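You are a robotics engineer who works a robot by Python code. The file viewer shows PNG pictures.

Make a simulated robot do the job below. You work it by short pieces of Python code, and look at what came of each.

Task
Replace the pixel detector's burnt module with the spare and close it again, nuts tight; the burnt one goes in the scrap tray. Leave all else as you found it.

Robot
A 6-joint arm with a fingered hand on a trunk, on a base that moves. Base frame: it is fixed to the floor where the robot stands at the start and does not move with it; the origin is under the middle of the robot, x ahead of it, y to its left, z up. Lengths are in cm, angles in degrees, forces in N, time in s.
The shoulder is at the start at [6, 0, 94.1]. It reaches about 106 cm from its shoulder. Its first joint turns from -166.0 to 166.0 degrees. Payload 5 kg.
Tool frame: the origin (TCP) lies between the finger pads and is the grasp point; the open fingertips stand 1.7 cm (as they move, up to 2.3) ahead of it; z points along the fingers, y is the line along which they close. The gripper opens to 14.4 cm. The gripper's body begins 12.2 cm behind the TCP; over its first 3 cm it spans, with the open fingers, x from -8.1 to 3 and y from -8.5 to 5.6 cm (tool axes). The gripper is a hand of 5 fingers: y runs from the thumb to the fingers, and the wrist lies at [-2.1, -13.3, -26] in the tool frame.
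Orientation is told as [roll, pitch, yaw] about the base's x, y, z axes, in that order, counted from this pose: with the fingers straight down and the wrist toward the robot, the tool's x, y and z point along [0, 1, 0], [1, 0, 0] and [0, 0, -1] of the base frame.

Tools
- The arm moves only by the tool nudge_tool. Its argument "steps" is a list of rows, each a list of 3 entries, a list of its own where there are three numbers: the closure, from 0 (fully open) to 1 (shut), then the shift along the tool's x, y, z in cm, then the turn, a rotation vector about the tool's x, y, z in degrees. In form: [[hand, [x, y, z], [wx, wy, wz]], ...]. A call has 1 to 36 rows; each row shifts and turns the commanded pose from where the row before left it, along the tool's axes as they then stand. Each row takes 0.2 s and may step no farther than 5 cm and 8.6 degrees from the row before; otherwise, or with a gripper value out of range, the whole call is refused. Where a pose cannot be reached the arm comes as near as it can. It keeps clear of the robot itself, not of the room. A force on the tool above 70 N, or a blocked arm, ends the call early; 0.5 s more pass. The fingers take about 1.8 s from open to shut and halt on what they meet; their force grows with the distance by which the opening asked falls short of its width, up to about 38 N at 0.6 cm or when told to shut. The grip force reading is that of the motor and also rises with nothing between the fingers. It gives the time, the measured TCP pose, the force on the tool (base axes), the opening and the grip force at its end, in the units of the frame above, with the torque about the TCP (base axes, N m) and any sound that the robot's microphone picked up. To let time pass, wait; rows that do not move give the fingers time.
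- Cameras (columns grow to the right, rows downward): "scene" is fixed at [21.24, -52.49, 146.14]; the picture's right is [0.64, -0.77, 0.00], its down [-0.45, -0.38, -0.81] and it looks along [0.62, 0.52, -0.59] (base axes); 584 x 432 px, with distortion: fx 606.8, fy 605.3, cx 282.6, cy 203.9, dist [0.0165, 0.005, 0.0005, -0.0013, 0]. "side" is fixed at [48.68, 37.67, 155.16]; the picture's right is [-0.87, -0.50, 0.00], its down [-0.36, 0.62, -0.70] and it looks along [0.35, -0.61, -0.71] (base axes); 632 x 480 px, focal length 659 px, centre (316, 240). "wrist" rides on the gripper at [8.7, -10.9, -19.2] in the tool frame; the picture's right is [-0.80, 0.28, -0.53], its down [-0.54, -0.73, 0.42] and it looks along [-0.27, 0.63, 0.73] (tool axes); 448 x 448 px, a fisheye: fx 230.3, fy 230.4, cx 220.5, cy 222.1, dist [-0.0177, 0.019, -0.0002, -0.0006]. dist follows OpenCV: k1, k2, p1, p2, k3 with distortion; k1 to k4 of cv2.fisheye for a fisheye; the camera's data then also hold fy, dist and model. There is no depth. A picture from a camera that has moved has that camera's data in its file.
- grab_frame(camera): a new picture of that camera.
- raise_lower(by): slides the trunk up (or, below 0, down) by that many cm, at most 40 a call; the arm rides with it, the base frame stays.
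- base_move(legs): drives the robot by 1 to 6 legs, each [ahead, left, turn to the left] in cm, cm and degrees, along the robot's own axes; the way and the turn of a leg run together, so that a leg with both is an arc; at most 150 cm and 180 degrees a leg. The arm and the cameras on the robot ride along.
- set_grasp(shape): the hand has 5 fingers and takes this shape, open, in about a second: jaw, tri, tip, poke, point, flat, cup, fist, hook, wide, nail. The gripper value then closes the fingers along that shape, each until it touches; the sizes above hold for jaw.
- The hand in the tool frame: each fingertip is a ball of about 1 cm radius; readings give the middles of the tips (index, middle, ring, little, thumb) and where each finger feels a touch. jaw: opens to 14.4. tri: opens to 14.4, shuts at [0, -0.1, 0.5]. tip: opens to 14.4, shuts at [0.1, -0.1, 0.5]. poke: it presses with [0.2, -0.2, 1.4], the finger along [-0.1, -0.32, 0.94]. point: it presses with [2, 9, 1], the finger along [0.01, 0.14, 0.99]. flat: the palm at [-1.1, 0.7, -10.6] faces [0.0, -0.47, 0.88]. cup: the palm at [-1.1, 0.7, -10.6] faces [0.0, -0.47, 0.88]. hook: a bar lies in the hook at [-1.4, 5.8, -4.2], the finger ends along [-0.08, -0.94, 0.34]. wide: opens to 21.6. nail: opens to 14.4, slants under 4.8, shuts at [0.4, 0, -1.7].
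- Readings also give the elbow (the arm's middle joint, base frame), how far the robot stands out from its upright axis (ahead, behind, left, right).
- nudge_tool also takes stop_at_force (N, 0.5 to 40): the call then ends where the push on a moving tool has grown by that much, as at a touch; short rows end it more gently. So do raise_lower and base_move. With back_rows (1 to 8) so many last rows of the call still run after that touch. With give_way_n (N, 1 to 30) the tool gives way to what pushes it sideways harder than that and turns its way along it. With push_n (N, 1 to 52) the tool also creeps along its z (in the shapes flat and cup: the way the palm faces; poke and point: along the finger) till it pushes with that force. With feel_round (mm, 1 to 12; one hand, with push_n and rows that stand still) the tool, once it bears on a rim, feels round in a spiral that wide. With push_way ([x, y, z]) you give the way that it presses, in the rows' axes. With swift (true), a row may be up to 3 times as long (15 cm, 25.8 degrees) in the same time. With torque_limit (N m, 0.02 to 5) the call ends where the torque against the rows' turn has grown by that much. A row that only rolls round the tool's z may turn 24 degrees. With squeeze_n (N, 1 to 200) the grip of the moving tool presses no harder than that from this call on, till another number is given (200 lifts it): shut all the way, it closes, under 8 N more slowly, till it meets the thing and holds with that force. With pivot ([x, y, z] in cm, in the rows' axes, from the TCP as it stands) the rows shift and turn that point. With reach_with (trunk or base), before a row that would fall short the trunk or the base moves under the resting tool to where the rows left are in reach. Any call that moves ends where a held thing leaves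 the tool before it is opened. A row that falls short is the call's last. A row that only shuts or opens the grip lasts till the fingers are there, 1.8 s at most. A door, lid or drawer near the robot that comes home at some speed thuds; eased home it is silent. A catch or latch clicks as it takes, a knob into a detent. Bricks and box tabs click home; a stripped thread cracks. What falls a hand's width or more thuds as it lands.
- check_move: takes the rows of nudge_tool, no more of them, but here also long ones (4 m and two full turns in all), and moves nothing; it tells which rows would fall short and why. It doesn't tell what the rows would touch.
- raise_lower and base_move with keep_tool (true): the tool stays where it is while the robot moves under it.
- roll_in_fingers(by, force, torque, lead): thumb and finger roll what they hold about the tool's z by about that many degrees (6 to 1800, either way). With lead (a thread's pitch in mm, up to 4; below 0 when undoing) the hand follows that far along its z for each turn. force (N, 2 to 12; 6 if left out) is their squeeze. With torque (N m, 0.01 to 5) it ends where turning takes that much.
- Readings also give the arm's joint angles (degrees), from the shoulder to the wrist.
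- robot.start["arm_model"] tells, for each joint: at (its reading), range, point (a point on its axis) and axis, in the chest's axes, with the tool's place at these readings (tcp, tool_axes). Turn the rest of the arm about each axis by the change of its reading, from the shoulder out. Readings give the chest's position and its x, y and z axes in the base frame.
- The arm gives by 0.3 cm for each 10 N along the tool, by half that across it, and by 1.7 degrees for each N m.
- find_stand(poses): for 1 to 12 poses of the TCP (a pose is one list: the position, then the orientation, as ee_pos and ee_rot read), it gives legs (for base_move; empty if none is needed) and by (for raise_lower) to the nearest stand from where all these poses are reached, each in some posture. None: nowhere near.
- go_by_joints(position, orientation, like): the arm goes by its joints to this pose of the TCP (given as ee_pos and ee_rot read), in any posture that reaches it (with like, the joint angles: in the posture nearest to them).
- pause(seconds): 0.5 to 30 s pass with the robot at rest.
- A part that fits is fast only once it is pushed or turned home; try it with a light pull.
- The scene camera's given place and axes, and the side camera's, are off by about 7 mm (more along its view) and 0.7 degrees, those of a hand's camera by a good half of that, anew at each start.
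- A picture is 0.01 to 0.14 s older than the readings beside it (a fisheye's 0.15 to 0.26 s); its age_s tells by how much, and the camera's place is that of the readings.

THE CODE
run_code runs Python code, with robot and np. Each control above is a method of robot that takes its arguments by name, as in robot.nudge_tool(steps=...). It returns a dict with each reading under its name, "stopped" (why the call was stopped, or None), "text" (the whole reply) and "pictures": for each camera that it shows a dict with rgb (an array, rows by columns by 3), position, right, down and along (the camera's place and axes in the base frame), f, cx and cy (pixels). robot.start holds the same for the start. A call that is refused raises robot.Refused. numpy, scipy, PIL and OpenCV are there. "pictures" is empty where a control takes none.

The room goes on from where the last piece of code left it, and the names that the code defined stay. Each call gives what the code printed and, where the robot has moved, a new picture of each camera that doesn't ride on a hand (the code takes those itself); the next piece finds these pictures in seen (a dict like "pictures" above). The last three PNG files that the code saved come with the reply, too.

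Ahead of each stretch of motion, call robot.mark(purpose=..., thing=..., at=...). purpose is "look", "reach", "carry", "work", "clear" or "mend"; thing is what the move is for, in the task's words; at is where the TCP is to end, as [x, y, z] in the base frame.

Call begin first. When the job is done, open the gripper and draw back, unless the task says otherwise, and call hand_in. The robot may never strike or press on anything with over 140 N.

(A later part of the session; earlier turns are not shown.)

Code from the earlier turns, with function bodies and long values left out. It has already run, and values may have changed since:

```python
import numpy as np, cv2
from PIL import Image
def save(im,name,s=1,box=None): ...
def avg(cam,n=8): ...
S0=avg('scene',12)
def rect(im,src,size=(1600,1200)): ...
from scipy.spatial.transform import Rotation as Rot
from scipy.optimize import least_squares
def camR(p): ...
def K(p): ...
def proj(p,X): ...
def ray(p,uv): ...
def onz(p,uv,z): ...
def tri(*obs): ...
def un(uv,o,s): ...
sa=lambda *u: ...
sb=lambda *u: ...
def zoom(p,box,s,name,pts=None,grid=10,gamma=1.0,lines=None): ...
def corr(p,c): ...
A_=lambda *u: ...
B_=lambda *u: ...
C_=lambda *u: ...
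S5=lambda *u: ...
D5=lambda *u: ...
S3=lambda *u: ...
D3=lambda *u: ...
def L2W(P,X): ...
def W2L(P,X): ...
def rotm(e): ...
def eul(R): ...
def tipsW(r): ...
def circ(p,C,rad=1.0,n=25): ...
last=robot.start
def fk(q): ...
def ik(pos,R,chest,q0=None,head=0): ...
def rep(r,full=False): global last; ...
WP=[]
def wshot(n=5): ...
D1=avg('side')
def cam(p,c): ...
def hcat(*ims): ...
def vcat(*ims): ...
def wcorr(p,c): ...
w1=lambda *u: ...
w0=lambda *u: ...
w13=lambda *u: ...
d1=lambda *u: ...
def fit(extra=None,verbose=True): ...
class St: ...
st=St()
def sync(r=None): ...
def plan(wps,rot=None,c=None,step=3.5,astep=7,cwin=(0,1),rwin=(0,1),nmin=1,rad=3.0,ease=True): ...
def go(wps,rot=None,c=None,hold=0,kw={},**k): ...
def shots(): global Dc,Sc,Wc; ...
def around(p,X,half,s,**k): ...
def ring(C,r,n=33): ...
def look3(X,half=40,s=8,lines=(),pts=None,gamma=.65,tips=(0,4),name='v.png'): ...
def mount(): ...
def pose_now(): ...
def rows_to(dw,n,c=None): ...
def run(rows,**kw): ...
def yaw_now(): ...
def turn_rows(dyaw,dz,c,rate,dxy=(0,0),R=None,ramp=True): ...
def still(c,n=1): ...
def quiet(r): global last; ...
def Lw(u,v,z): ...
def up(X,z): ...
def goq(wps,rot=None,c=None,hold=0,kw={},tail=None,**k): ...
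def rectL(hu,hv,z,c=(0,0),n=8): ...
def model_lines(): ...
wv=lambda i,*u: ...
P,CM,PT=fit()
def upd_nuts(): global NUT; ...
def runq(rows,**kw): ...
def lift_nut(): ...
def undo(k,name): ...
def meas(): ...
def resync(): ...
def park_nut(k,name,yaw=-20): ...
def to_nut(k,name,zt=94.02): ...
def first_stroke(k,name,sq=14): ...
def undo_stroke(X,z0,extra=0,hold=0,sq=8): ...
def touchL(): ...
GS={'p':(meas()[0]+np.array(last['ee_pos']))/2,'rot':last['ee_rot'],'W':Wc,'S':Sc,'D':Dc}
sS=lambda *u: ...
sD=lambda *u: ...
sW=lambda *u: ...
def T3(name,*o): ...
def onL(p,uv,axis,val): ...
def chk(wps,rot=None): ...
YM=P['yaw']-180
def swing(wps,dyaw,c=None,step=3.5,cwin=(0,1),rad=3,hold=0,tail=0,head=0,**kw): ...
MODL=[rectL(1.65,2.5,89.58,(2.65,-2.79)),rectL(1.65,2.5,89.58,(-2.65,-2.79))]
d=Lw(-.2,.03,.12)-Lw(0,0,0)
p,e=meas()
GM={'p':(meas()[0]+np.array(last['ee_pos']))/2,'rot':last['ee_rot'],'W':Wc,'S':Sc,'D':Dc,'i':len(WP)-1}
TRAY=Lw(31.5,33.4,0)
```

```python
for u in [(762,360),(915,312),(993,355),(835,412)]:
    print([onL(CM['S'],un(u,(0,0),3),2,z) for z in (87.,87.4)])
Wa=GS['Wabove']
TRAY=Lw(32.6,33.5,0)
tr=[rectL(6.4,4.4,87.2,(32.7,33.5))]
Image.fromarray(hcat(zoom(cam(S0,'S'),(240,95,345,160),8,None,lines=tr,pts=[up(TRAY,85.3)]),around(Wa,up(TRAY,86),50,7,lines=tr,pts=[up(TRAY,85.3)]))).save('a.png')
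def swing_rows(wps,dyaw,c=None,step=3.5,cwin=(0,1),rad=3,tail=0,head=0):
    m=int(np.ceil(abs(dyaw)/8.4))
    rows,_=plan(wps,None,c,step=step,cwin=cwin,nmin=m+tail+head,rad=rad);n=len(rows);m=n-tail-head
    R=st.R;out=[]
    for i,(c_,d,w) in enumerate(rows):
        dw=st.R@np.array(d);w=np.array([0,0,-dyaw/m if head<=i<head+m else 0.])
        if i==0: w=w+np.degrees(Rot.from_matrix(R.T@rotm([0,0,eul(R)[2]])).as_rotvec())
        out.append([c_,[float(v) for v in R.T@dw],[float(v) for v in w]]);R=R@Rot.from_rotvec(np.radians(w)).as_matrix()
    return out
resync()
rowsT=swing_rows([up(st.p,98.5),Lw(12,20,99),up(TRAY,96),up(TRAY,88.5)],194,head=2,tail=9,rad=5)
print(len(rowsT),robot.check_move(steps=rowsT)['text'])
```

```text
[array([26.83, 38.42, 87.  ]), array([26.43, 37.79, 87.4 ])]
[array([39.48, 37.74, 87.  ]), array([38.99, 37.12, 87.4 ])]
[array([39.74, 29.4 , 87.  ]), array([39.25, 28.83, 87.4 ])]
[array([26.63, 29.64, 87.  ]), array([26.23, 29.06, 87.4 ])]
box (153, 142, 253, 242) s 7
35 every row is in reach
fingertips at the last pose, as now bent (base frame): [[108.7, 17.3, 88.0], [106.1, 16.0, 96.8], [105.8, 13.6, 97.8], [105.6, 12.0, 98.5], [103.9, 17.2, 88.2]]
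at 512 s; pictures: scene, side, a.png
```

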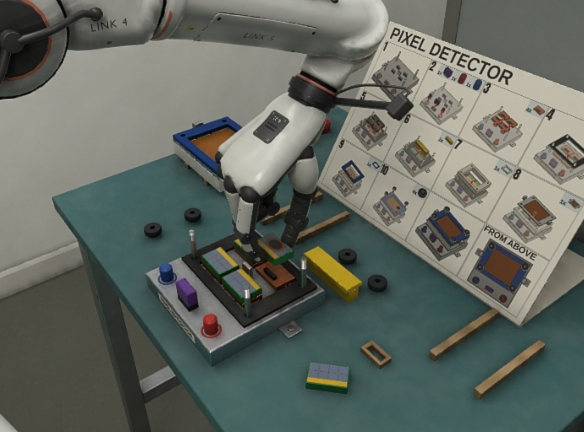

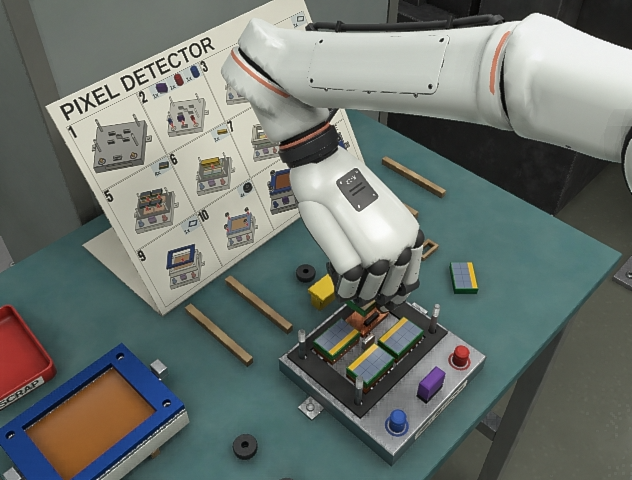

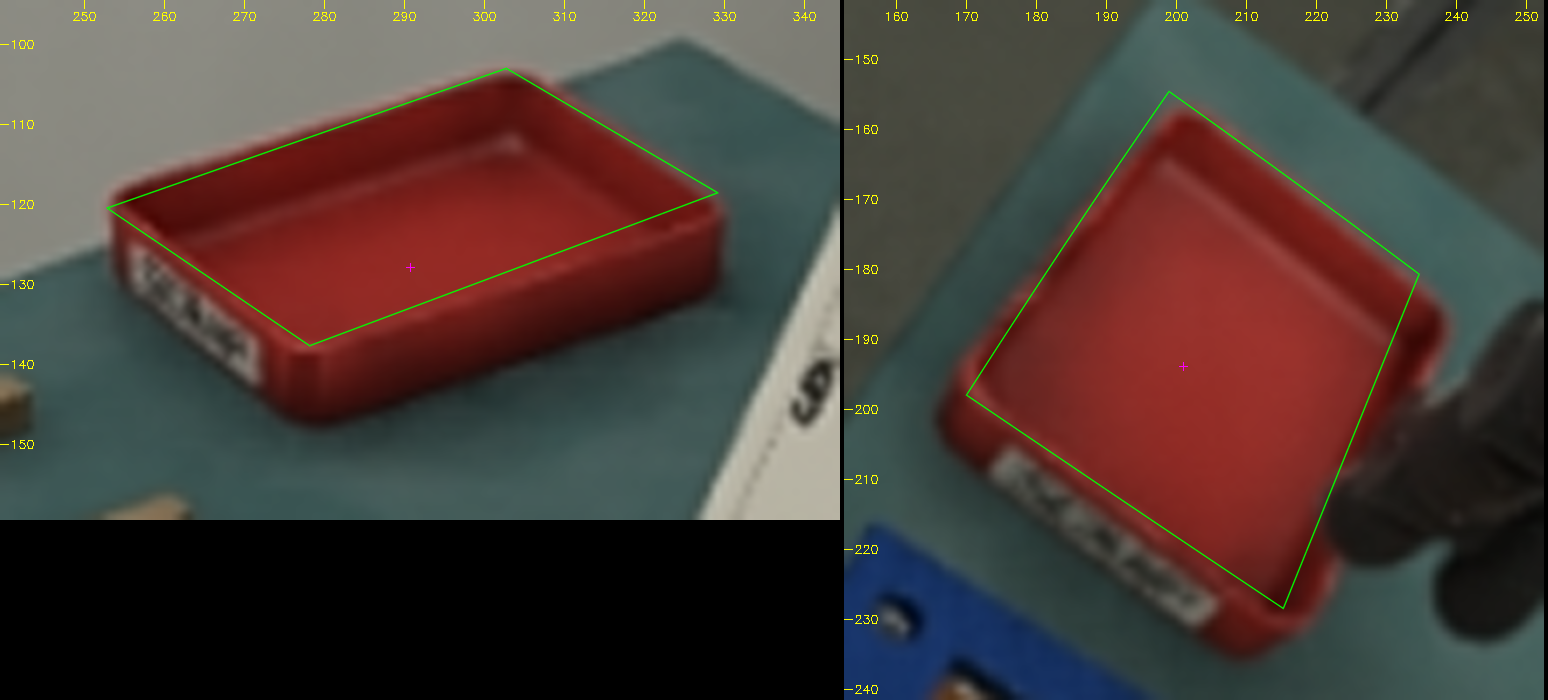

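```python
robot.mark(purpose='carry',thing='the burnt module',at=[float(v) for v in up(TRAY,87.0)])
r=runq(rowsT)
p,e=meas();print(W2L(P,p),e)
r=runq(rows_to([0,0,87.6-p[2]],3)+rows_to([0,0,-.9],7),stop_at_force=2.5)
shots()
look3(up(TRAY,86.5),half=44,s=7,tips=None,name='b.png')
```

```text
t 520.1 p [106.48, 17.08, 88.54] [0.1, 0.3, -0.3] F [0.1, 0.2, -0.5] T [0.0, 0.03, -0.01] op 3.02 g 15.9 touch [[0.08, 1.64, 0.47], None, None, None, [0.09, -1.7, 0.34]] [] 
[32.62 32.9  88.63] [ 0.32  0.16 -0.38]
t 522.4 p [106.38, 17.37, 87.14] [0.2, 0.3, -0.3] F [0.5, -0.3, 0.2] T [0.02, -0.04, -0.04] op 3.05 g 16.2 touch [[0.08, 1.71, 0.61], None, None, None, [-0.04, -1.6, 0.41]] [] stopped in row 9: the force on the tool changed by as much as was aske
box (247, 79, 335, 167) s 7
box (0, 315, 88, 403) s 7
box (172, 226, 260, 314) s 7
at 522 s; pictures: scene, side, b.png
```

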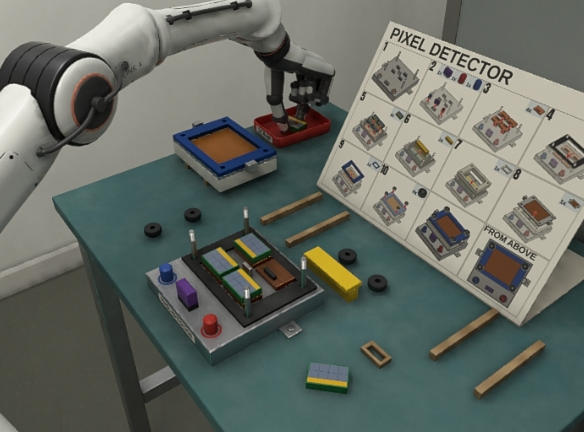

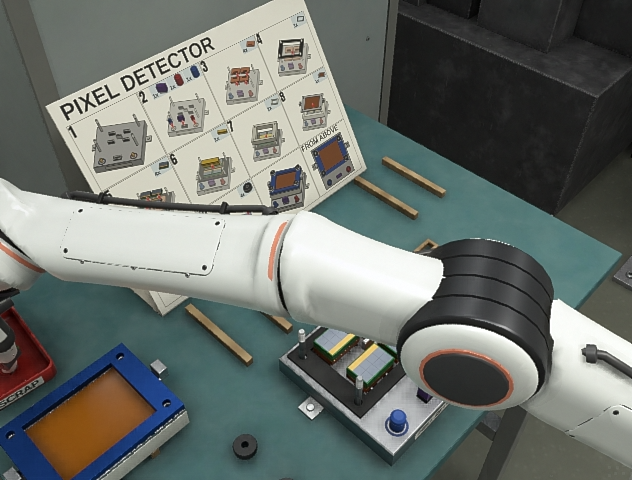

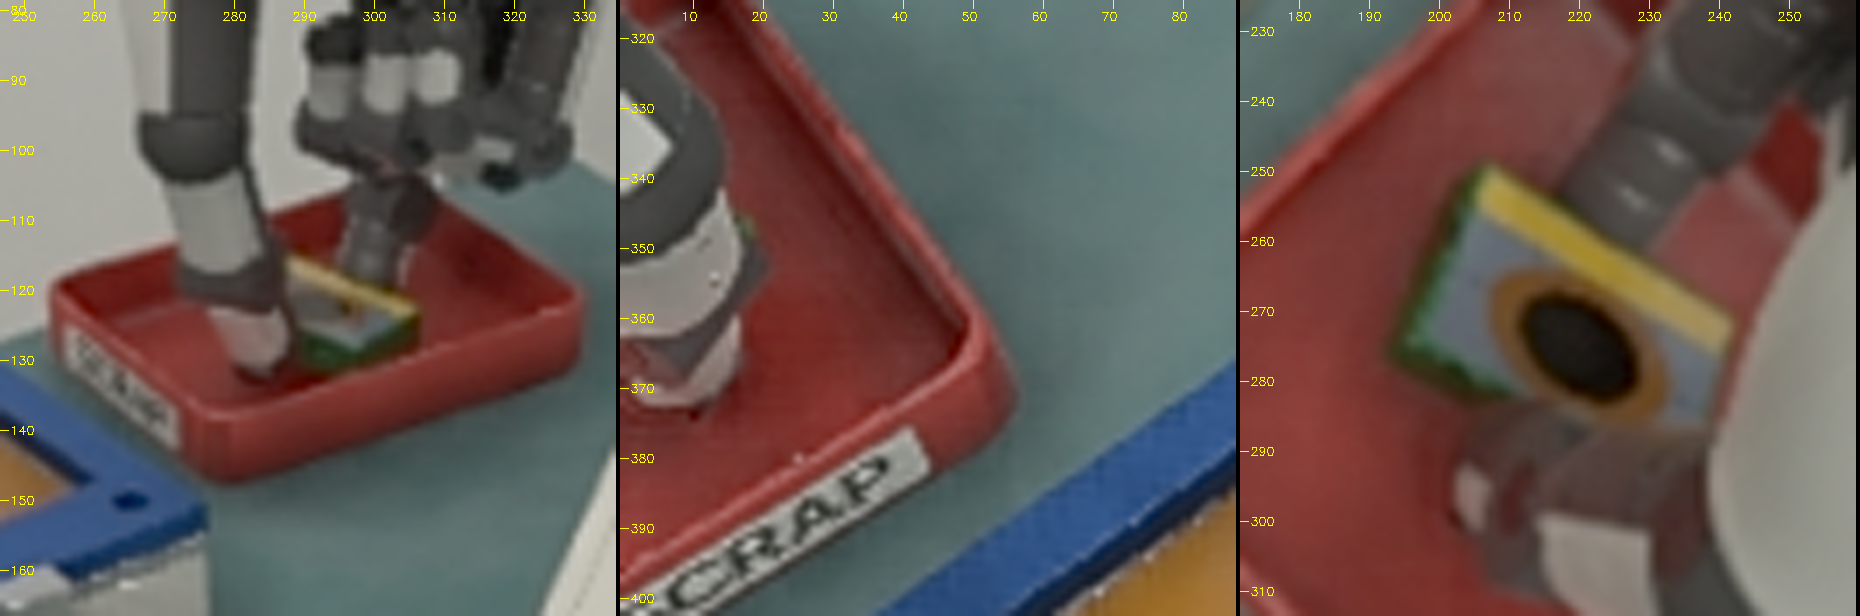

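```python
def fitbox(obs,x0,dims=(1.65,2.5,1.0),free_dims=False,tilt=False,prior=None):
    """obs: (cam,(su,sv,top/bottom),uv); pose in detector axes: u,v,ztop,yaw[,rx,ry]"""
    def pts(x,keys):
        d=x[6:9] if free_dims else dims
        R=Rot.from_euler('xyz',[x[4] if tilt else 0,x[5] if tilt else 0,x[3]],degrees=True).as_matrix()
        return L2W(P,np.array([[k[0]*d[0],k[1]*d[1],-k[2]*d[2]] for k in keys])@R.T+x[:3])
    def f(x):
        r=[proj(c,pts(x,[k]))[0]-uv for c,k,uv in obs];r=list(np.ravel(r))
        r+=[x[4]*.01,x[5]*.01]+list((x[6:9]-dims)*.01)
        if prior: r+=list(prior(x))
        return r
    s=least_squares(f,np.r_[x0,0,0,dims]);print('fit',s.x,'rms',np.sqrt(np.mean(s.fun**2)).round(2));return s.x
a=lambda *u:un(u,(295,330),14);b=lambda *u:un(u,(405,230),14)
S_,D_=CM['S'],CM['D']
ob=[(S_,(1,1,0),a(205,450)),(S_,(1,-1,0),a(775,512)),(S_,(-1,-1,0),a(745,812)),(S_,(-1,1,0),a(150,737)),(S_,(-1,1,1),a(152,822)),(S_,(-1,-1,1),a(728,897)),
(D_,(1,-1,0),b(633,450)),(D_,(-1,-1,0),b(945,443)),(D_,(-1,1,0),b(1031,820)),(D_,(1,1,0),b(697,825)),(D_,(1,1,1),b(688,895)),(D_,(-1,1,1),b(1005,895))]
SP=fitbox(ob,[-1.3,-19.5,86.2,45],free_dims=True)
def boxlines(x,dims=(1.65,2.5,1.0),tilt=False):
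    R=Rot.from_euler('xyz',[x[4] if tilt else 0,x[5] if tilt else 0,x[3]],degrees=True).as_matrix()
    c=np.array([[1,1],[1,-1],[-1,-1],[-1,1],[1,1]])*dims[:2];c=np.vstack([np.linspace(c[i],c[i+1],5) for i in range(4)])
    return [L2W(P,np.c_[c,np.full(len(c),z)]@R.T+x[:3]) for z in (0,-dims[2])]
SPL=boxlines(SP,tuple(SP[6:9]))
Image.fromarray(hcat(zoom(Sc,(298,352,358,402),15,None,lines=SPL,gamma=.7),zoom(cam(D1,'D'),(440,252,488,302),15,None,lines=SPL,gamma=.7))).save('a.png')
zoom(Sc,(232,240,308,300),18,'b.png',gamma=.7,lines=[rectL(1.65,2.5,88.58,(2.65,-2.79))])
```

```text
fit [ -1.14 -19.29  86.    44.14   0.     0.     1.59   2.5    1.12] rms 0.27
at 522 s; pictures: a.png, b.png
```

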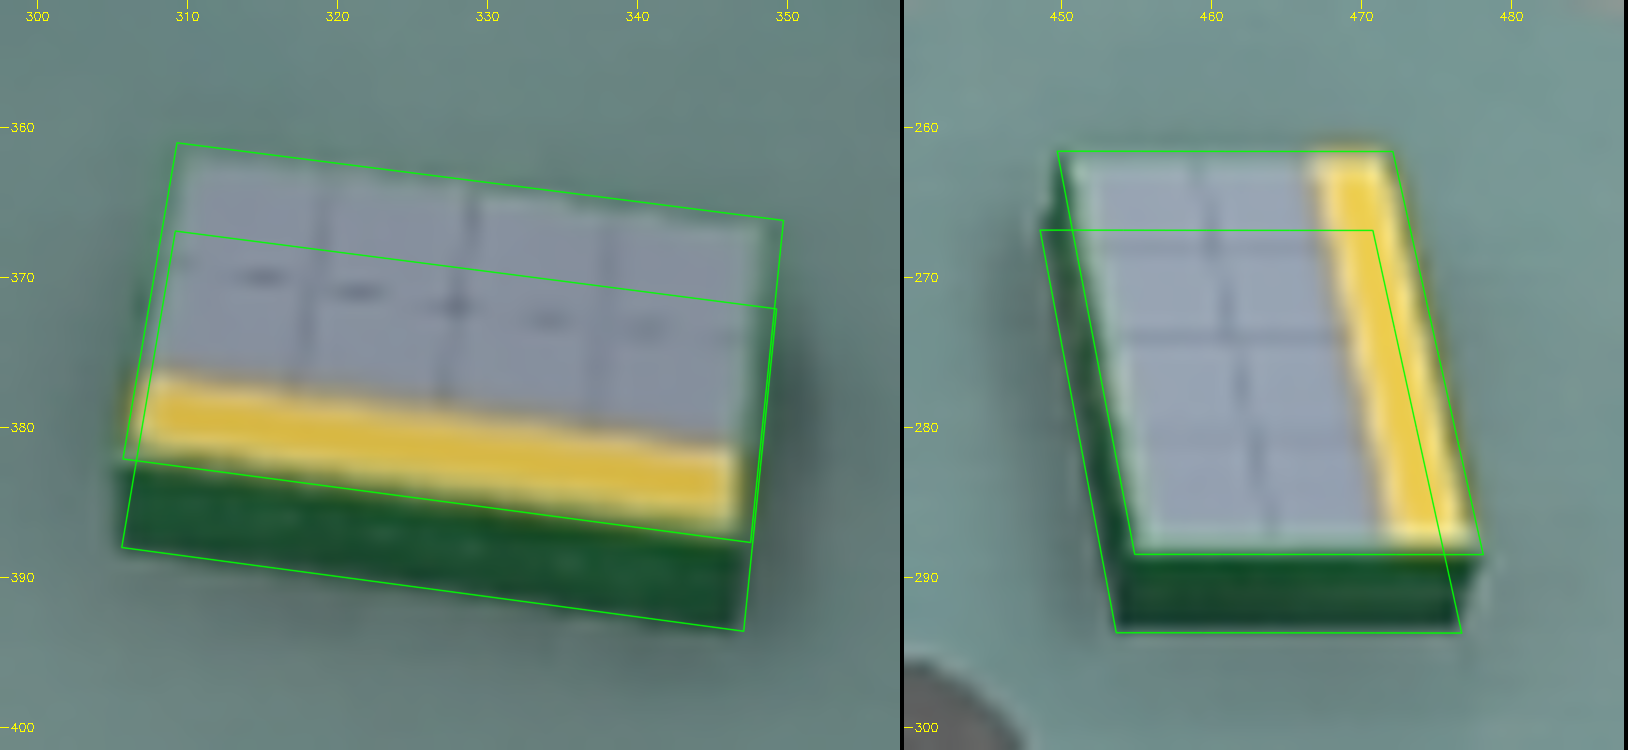

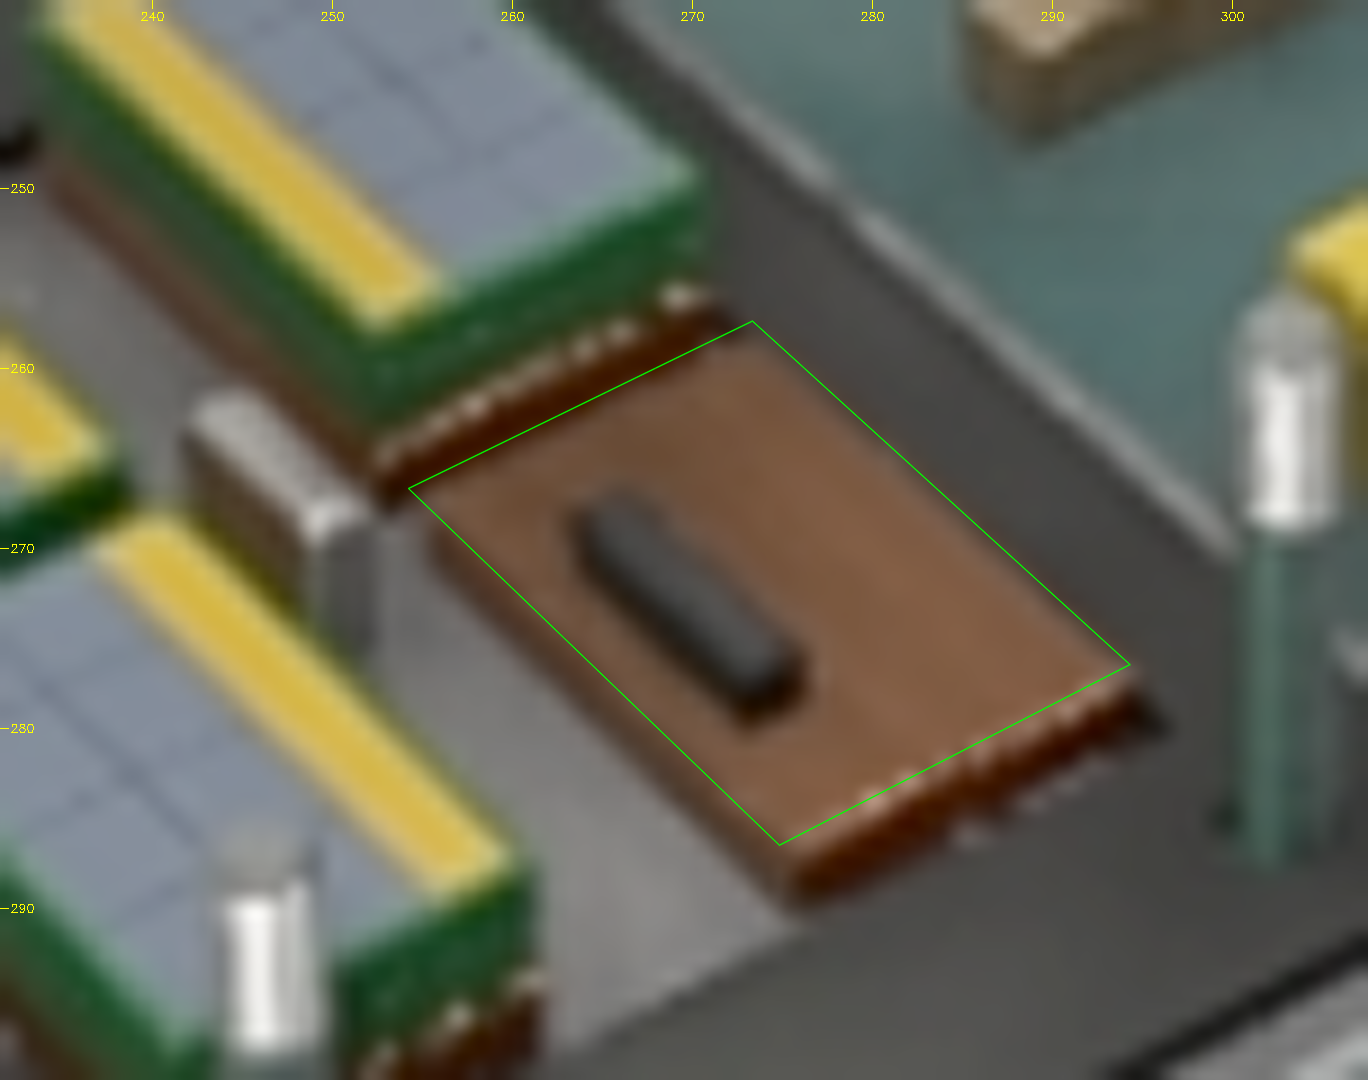

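```python
robot.mark(purpose='clear',thing='the burnt module in the scrap tray',at=[float(v) for v in up(TRAY,95)])
runq(still(.70));resync()
SPW=Lw(SP[0],SP[1],0);YS=P['yaw']+SP[3]-180;print(SPW,YS)
robot.mark(purpose='reach',thing='the spare module',at=[float(v) for v in up(SPW,86.6)])
rows=swing_rows([up(st.p,97),Lw(14,24,98),up(SPW,98),up(SPW,89)],YS-yaw_now(),c=.69,step=4.2,head=10,tail=4,rad=4)
print(len(rows),robot.check_move(steps=rows)['text'].split('\n')[0])
r=runq(rows)
rep(robot.pause(seconds=.5))
p,e=meas();print(W2L(P,p),e);print(W2L(P,tipsW(last)))
shots()
look3(up(SPW,86.8),half=44,s=7,lines=SPL[:1],name='b.png')
```

```text
t 523.9 p [106.4, 17.34, 87.16] [0.2, 0.3, -0.3] F [-0.21, -0.21, 1.36] T [0.02, -0.01, 0.02] op 4.69 g 16.0 touch [[0.33, 3.59, 1.7], None, None, None, None] [] 
[ 60.83 -25.36   0.  ] -150.10972117474665
32 every row is in reach
t 531.6 p [60.8, -25.28, 88.96] [0.3, -0.3, -150.1] F [-0.3, -0.8, -0.2] T [0.02, -0.01, 0.01] op 4.27 g 0.1 touch None [] 
clock: 532.1 | ee_pos: [60.79, -25.28, 88.98] | ee_rot: [0.3, -0.3, -150.1] | force: [-0.8, -0.5, 0.3] | mean force: [-0.07, 0.03, -0.11] | torque: [0.02, -0.01, 0.01] | opening: 4.27 | grip_force: 0.0 | shape: tip | fingertips: [[0.0, 3.22, 0.63], [-1.12, -0.48, -6.75], [-3.53, -0.98, -7.92], [-5.05, -1.15, -8.75], [-0.06, -3.34, 0.44]]
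[ -1.11 -19.2   88.99] [   0.45   -0.2  -149.97]
[[ -3.51 -21.47  88.37]
 [ -1.63 -18.04  95.72]
 [ -2.95 -15.95  96.88]
 [ -3.89 -14.73  97.7 ]
 [  1.16 -16.86  88.52]]
box (284, 326, 372, 414) s 7
box (421, 227, 509, 315) s 7
box (166, 232, 254, 320) s 7
at 532 s; pictures: scene, side, b.png
```

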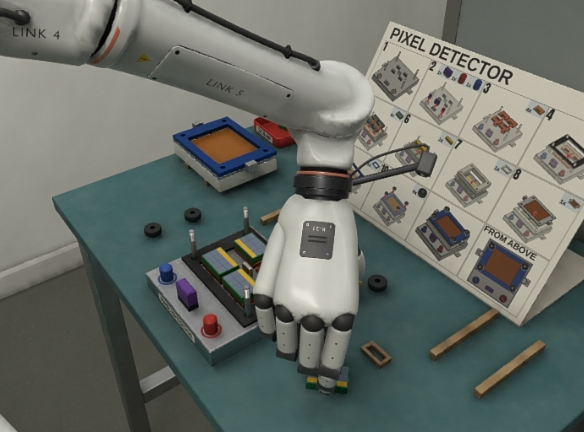

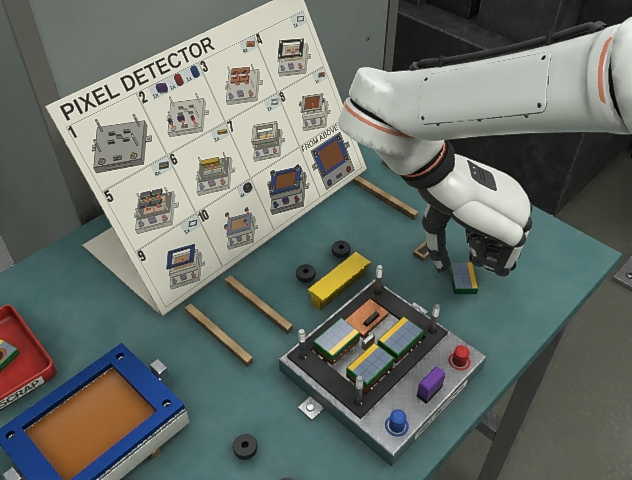

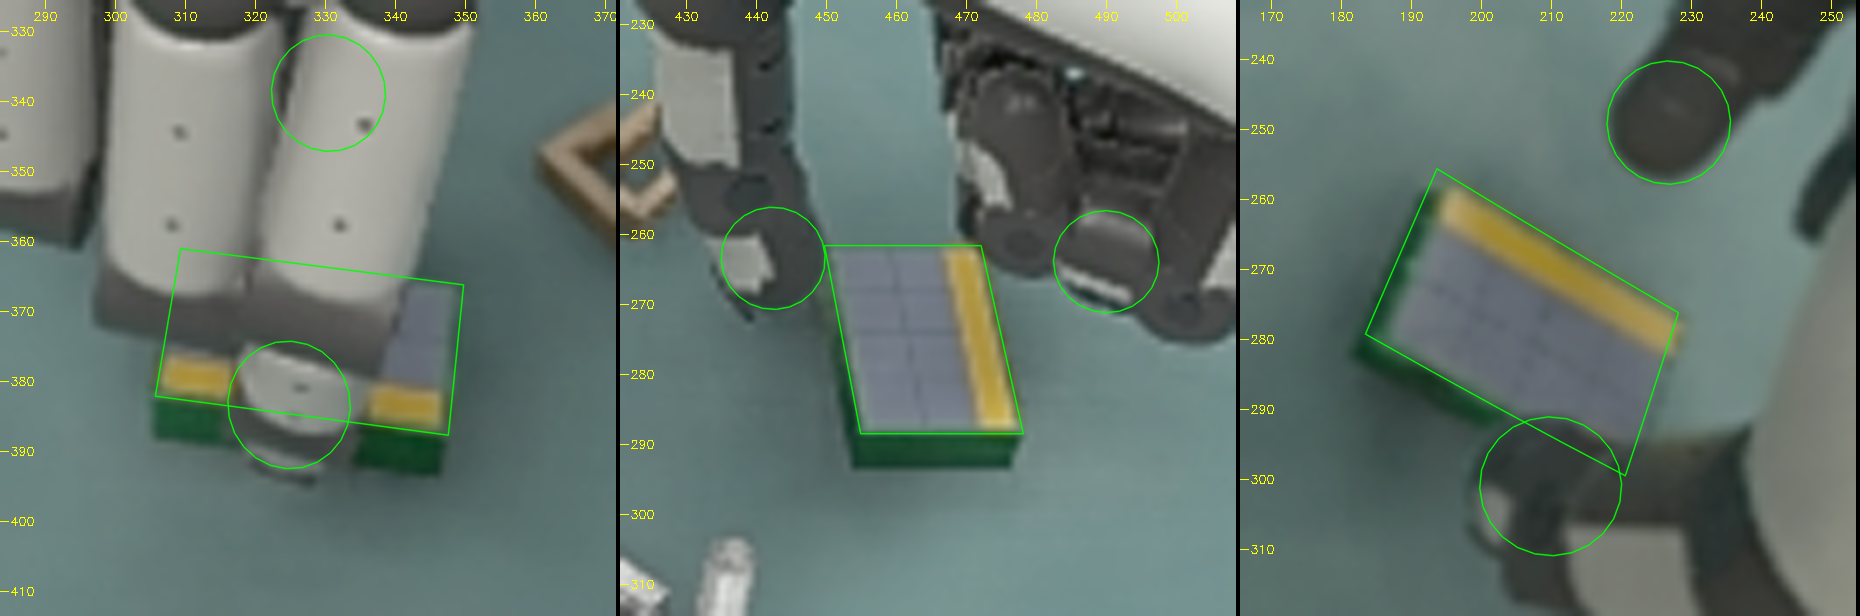

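```python
p,e=meas();st.p=(p+np.array(last['ee_pos']))/2;st.R=rotm((e+np.array(last['ee_rot']))/2)
tg=SPW+rotm([0,0,YS])@np.array([0,.03,0])
goq([up(tg,87.3)],rot=[0,0,YS],c=.725,nmin=3)
r=runq(rows_to([0,0,-.9],9),stop_at_force=3)
print(touchL());print(W2L(P,tipsW(last)))
r=runq(rows_to([0,0,-.18],1,c=.76)+still(1,4),squeeze_n=9)
print(touchL());print(W2L(P,tipsW(last)));p,e=meas();print(W2L(P,p),e)
shots()
look3(up(SPW,86.2),half=44,s=7,lines=SPL[:1],tips=None,name='b.png')
```

```text
t 533.0 p [60.75, -25.26, 87.37] [-0.3, 0.2, -150.1] F [-0.5, 0.1, 0.6] T [-0.02, 0.03, 0.02] op 3.89 g 0.1 touch None [] 
t 535.4 p [60.92, -25.11, 86.87] [-0.3, 0.2, -150.1] F [-0.6, 0.4, 0.1] T [0.01, 0.0, 0.02] op 4.07 g 0.0 touch None [] stopped in row 9: the force on the tool changed by as much as was aske
[]
[[ -3.1  -21.04  86.36]
 [ -1.54 -17.93  93.63]
 [ -2.86 -15.86  94.81]
 [ -3.79 -14.66  95.65]
 [  1.1  -16.88  86.5 ]]
t 536.9 p [60.82, -25.19, 86.76] [-0.2, 0.2, -150.0] F [0.13, -0.36, 2.25] T [0.0, -0.02, 0.02] op 3.08 g 8.4 touch [[0.11, 1.76, 0.73], None, None, None, [0.04, -1.48, 0.57]] [] 
[[-2.37, -20.43, 86.02], None, None, None, [-0.1, -18.12, 86.2]]
[[ -2.91 -20.91  86.32]
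 [ -1.79 -18.05  95.09]
 [ -3.22 -16.21  95.94]
 [ -4.25 -14.89  96.82]
 [  0.56 -17.45  86.37]]
[ -1.32 -19.01  86.71] [  -0.13    0.07 -149.96]
box (284, 329, 372, 417) s 7
box (420, 230, 508, 318) s 7
box (172, 227, 260, 315) s 7
at 537 s; pictures: scene, side, b.png
```

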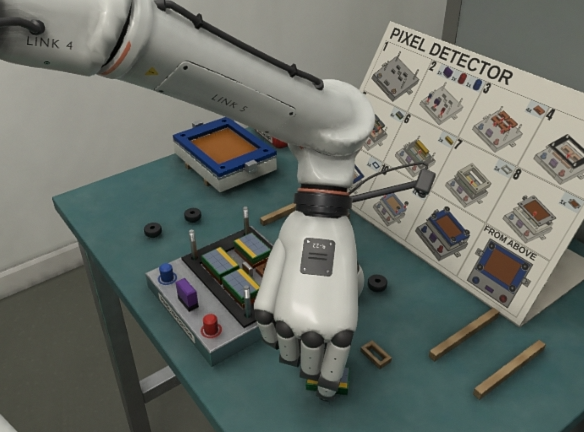

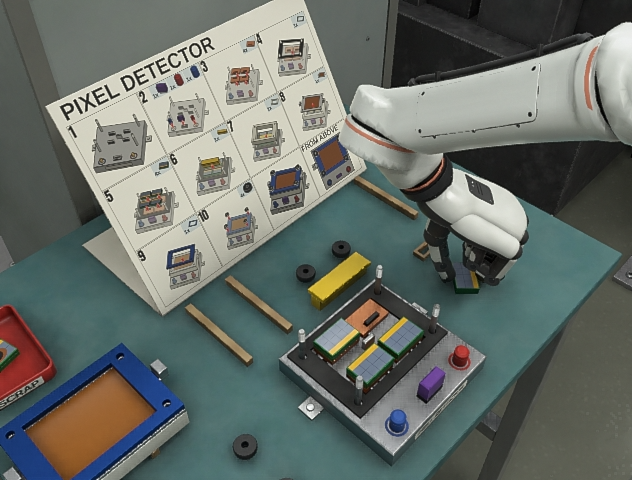

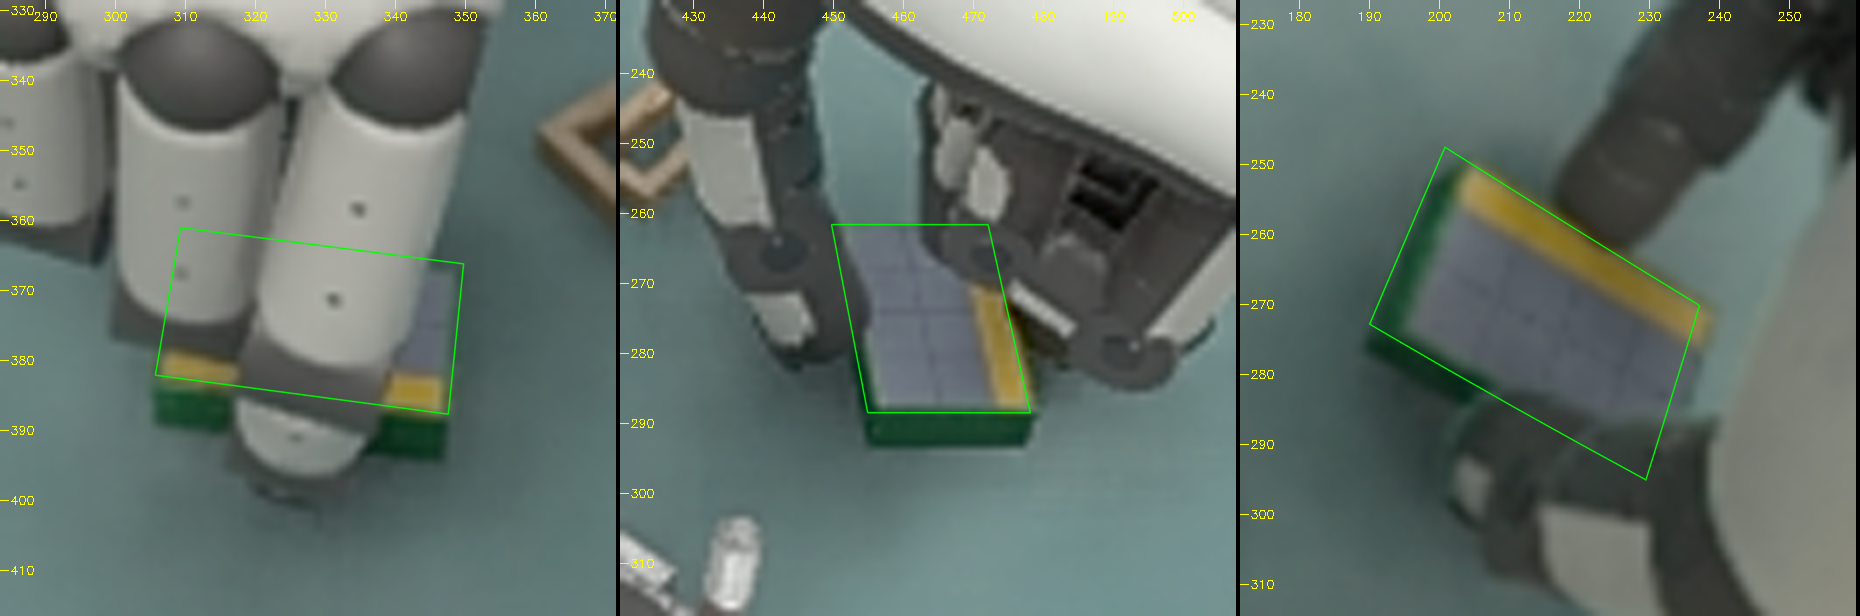

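```python
robot.mark(purpose='carry',thing='the spare module',at=[float(v) for v in up(GM['p'],90.2)])
r=runq(rows_to([0,0,.4],2)+rows_to([0,0,1.6],2))
ok=r.get('touch') and r['touch'][0] and r['touch'][4] and r['opening']>2.5
print(ok,last['fingertips'])
if ok:
    p,e=meas();st.p=(p+np.array(last['ee_pos']))/2;st.R=rotm((e+np.array(last['ee_rot']))/2)
    rows=swing_rows([up(st.p,97),up(GM['p'],97),up(GM['p'],92.2)],YM-yaw_now(),step=2.5,head=3,tail=4,rad=2.5)
    r=runq(rows)
    rep(robot.pause(seconds=.5))
    p,e=meas();print(W2L(P,p),e)
shots()
SLOT=[rectL(1.6,2.5,89.55,(2.7,-2.79))]
look3(Lw(2.5,-2.8,90.5),half=38,s=8,tips=None,name='b.png',gamma=.7)
```

```text
t 538.2 p [60.88, -25.28, 88.6] [-0.3, 0.3, -150.1] F [0.2, -0.4, -0.3] T [0.01, 0.04, -0.02] op 3.12 g 9.6 touch [[0.11, 1.73, 0.62], None, None, None, [0.03, -1.5, 0.71]] [] 
True [[0.08, 2.48, 0.43], [-1.11, -0.34, -8.32], [-3.54, -0.71, -9.3], [-5.21, -0.8, -10.04], [0.02, -2.43, 0.4]]
t 541.6 p [68.54, -10.18, 91.98] [0.2, -0.3, 165.6] F [-1.2, 0.3, -0.7] T [0.0, -0.04, 0.03] op 2.95 g 8.6 touch [[0.11, 1.7, 0.74], None, None, None, [0.07, -1.55, 0.66]] [] 
clock: 542.1 | ee_pos: [68.55, -10.17, 91.99] | ee_rot: [0.2, -0.3, 165.6] | force: [-0.1, 0.5, -0.4] | mean force: [0.15, 0.01, -0.2] | torque: [0.0, 0.01, 0.04] | opening: 2.94 | grip_force: 9.3 | shape: tip | fingertips: [[0.07, 2.35, 0.5], [-1.11, -0.34, -8.32], [-3.54, -0.71, -9.3], [-5.21, -0.8, -10.04], [0.07, -2.37, 0.43]] | touch: [[0.17, 1.69, 0.78], -, -, -, [0.13, -1.53, 0.7]]
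[ 2.69 -2.72 91.96] [  0.42  -0.09 165.6 ]
box (235, 224, 311, 300) s 8
box (330, 269, 406, 345) s 8
box (176, 236, 252, 312) s 8
at 542 s; pictures: scene, side, b.png
```

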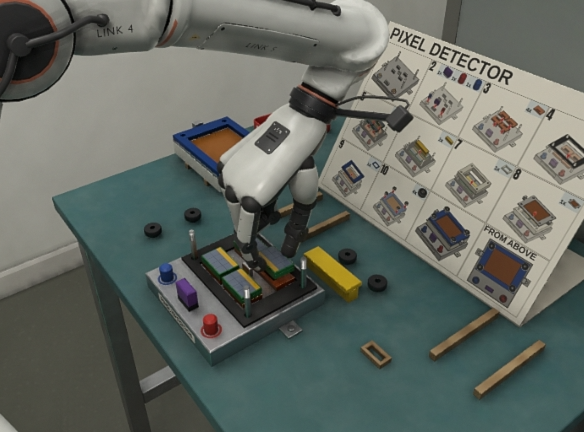

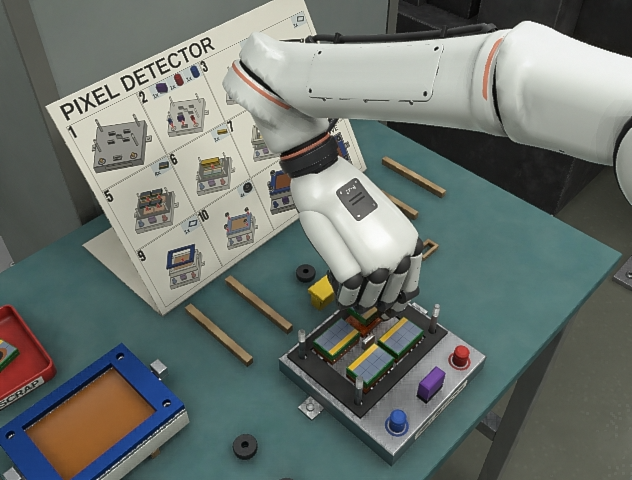

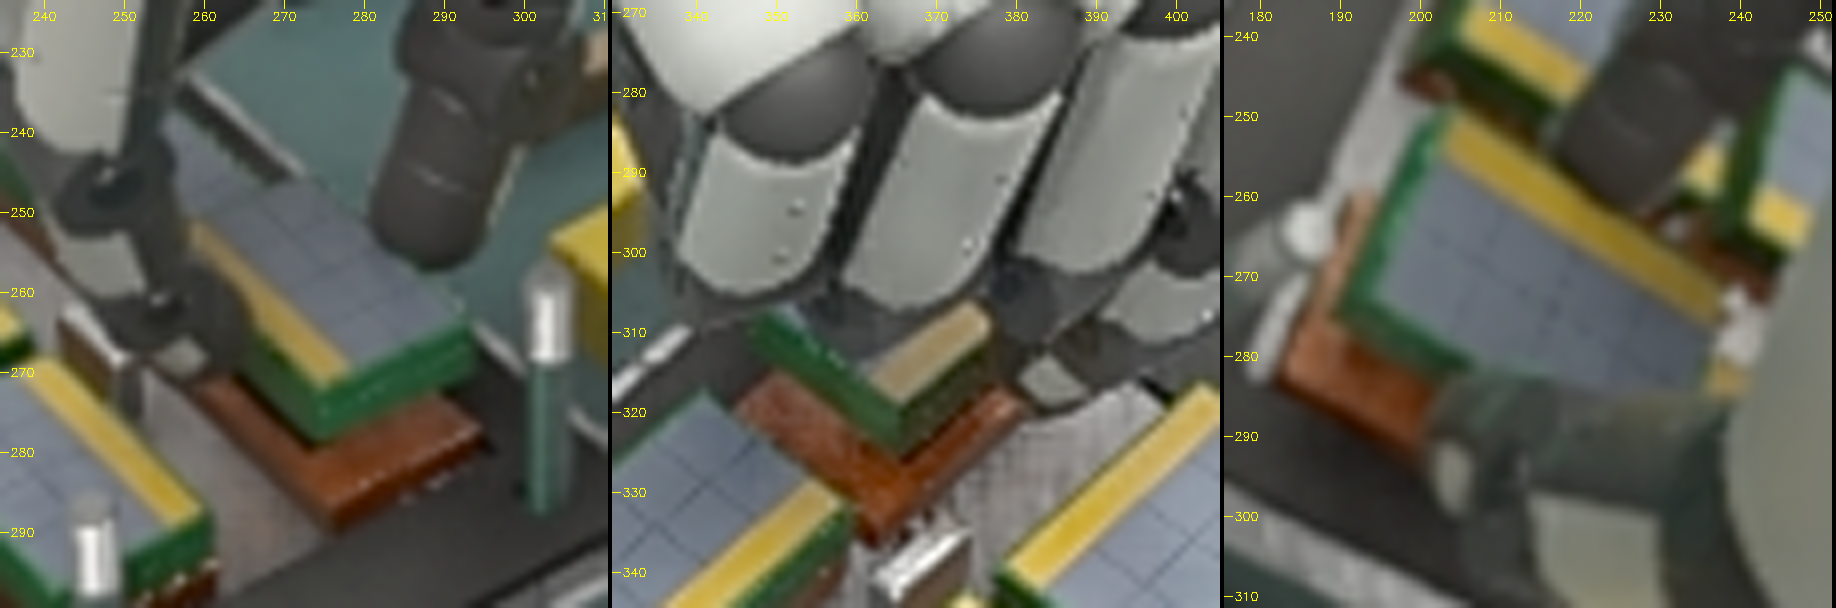

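```python
Sh,Dh,Wh=Sc,Dc,Wc
Image.fromarray(hcat(zoom(Sh,(250,238,302,292),17,None,gamma=.7),zoom(GM['S'],(250,238,302,292),17,None,gamma=.7))).save('a.png')
Image.fromarray(hcat(zoom(Dh,(340,296,392,340),17,None,gamma=.7),zoom(GM['D'],(340,296,392,340),17,None,gamma=.7))).save('b.png')
Image.fromarray(hcat(zoom(Wh,(180,242,246,296),14,None,gamma=.7),zoom(GM['W'],(180,242,246,296),14,None,gamma=.7))).save('c.png')
```

```text
at 542 s; pictures: a.png, b.png, c.png
```

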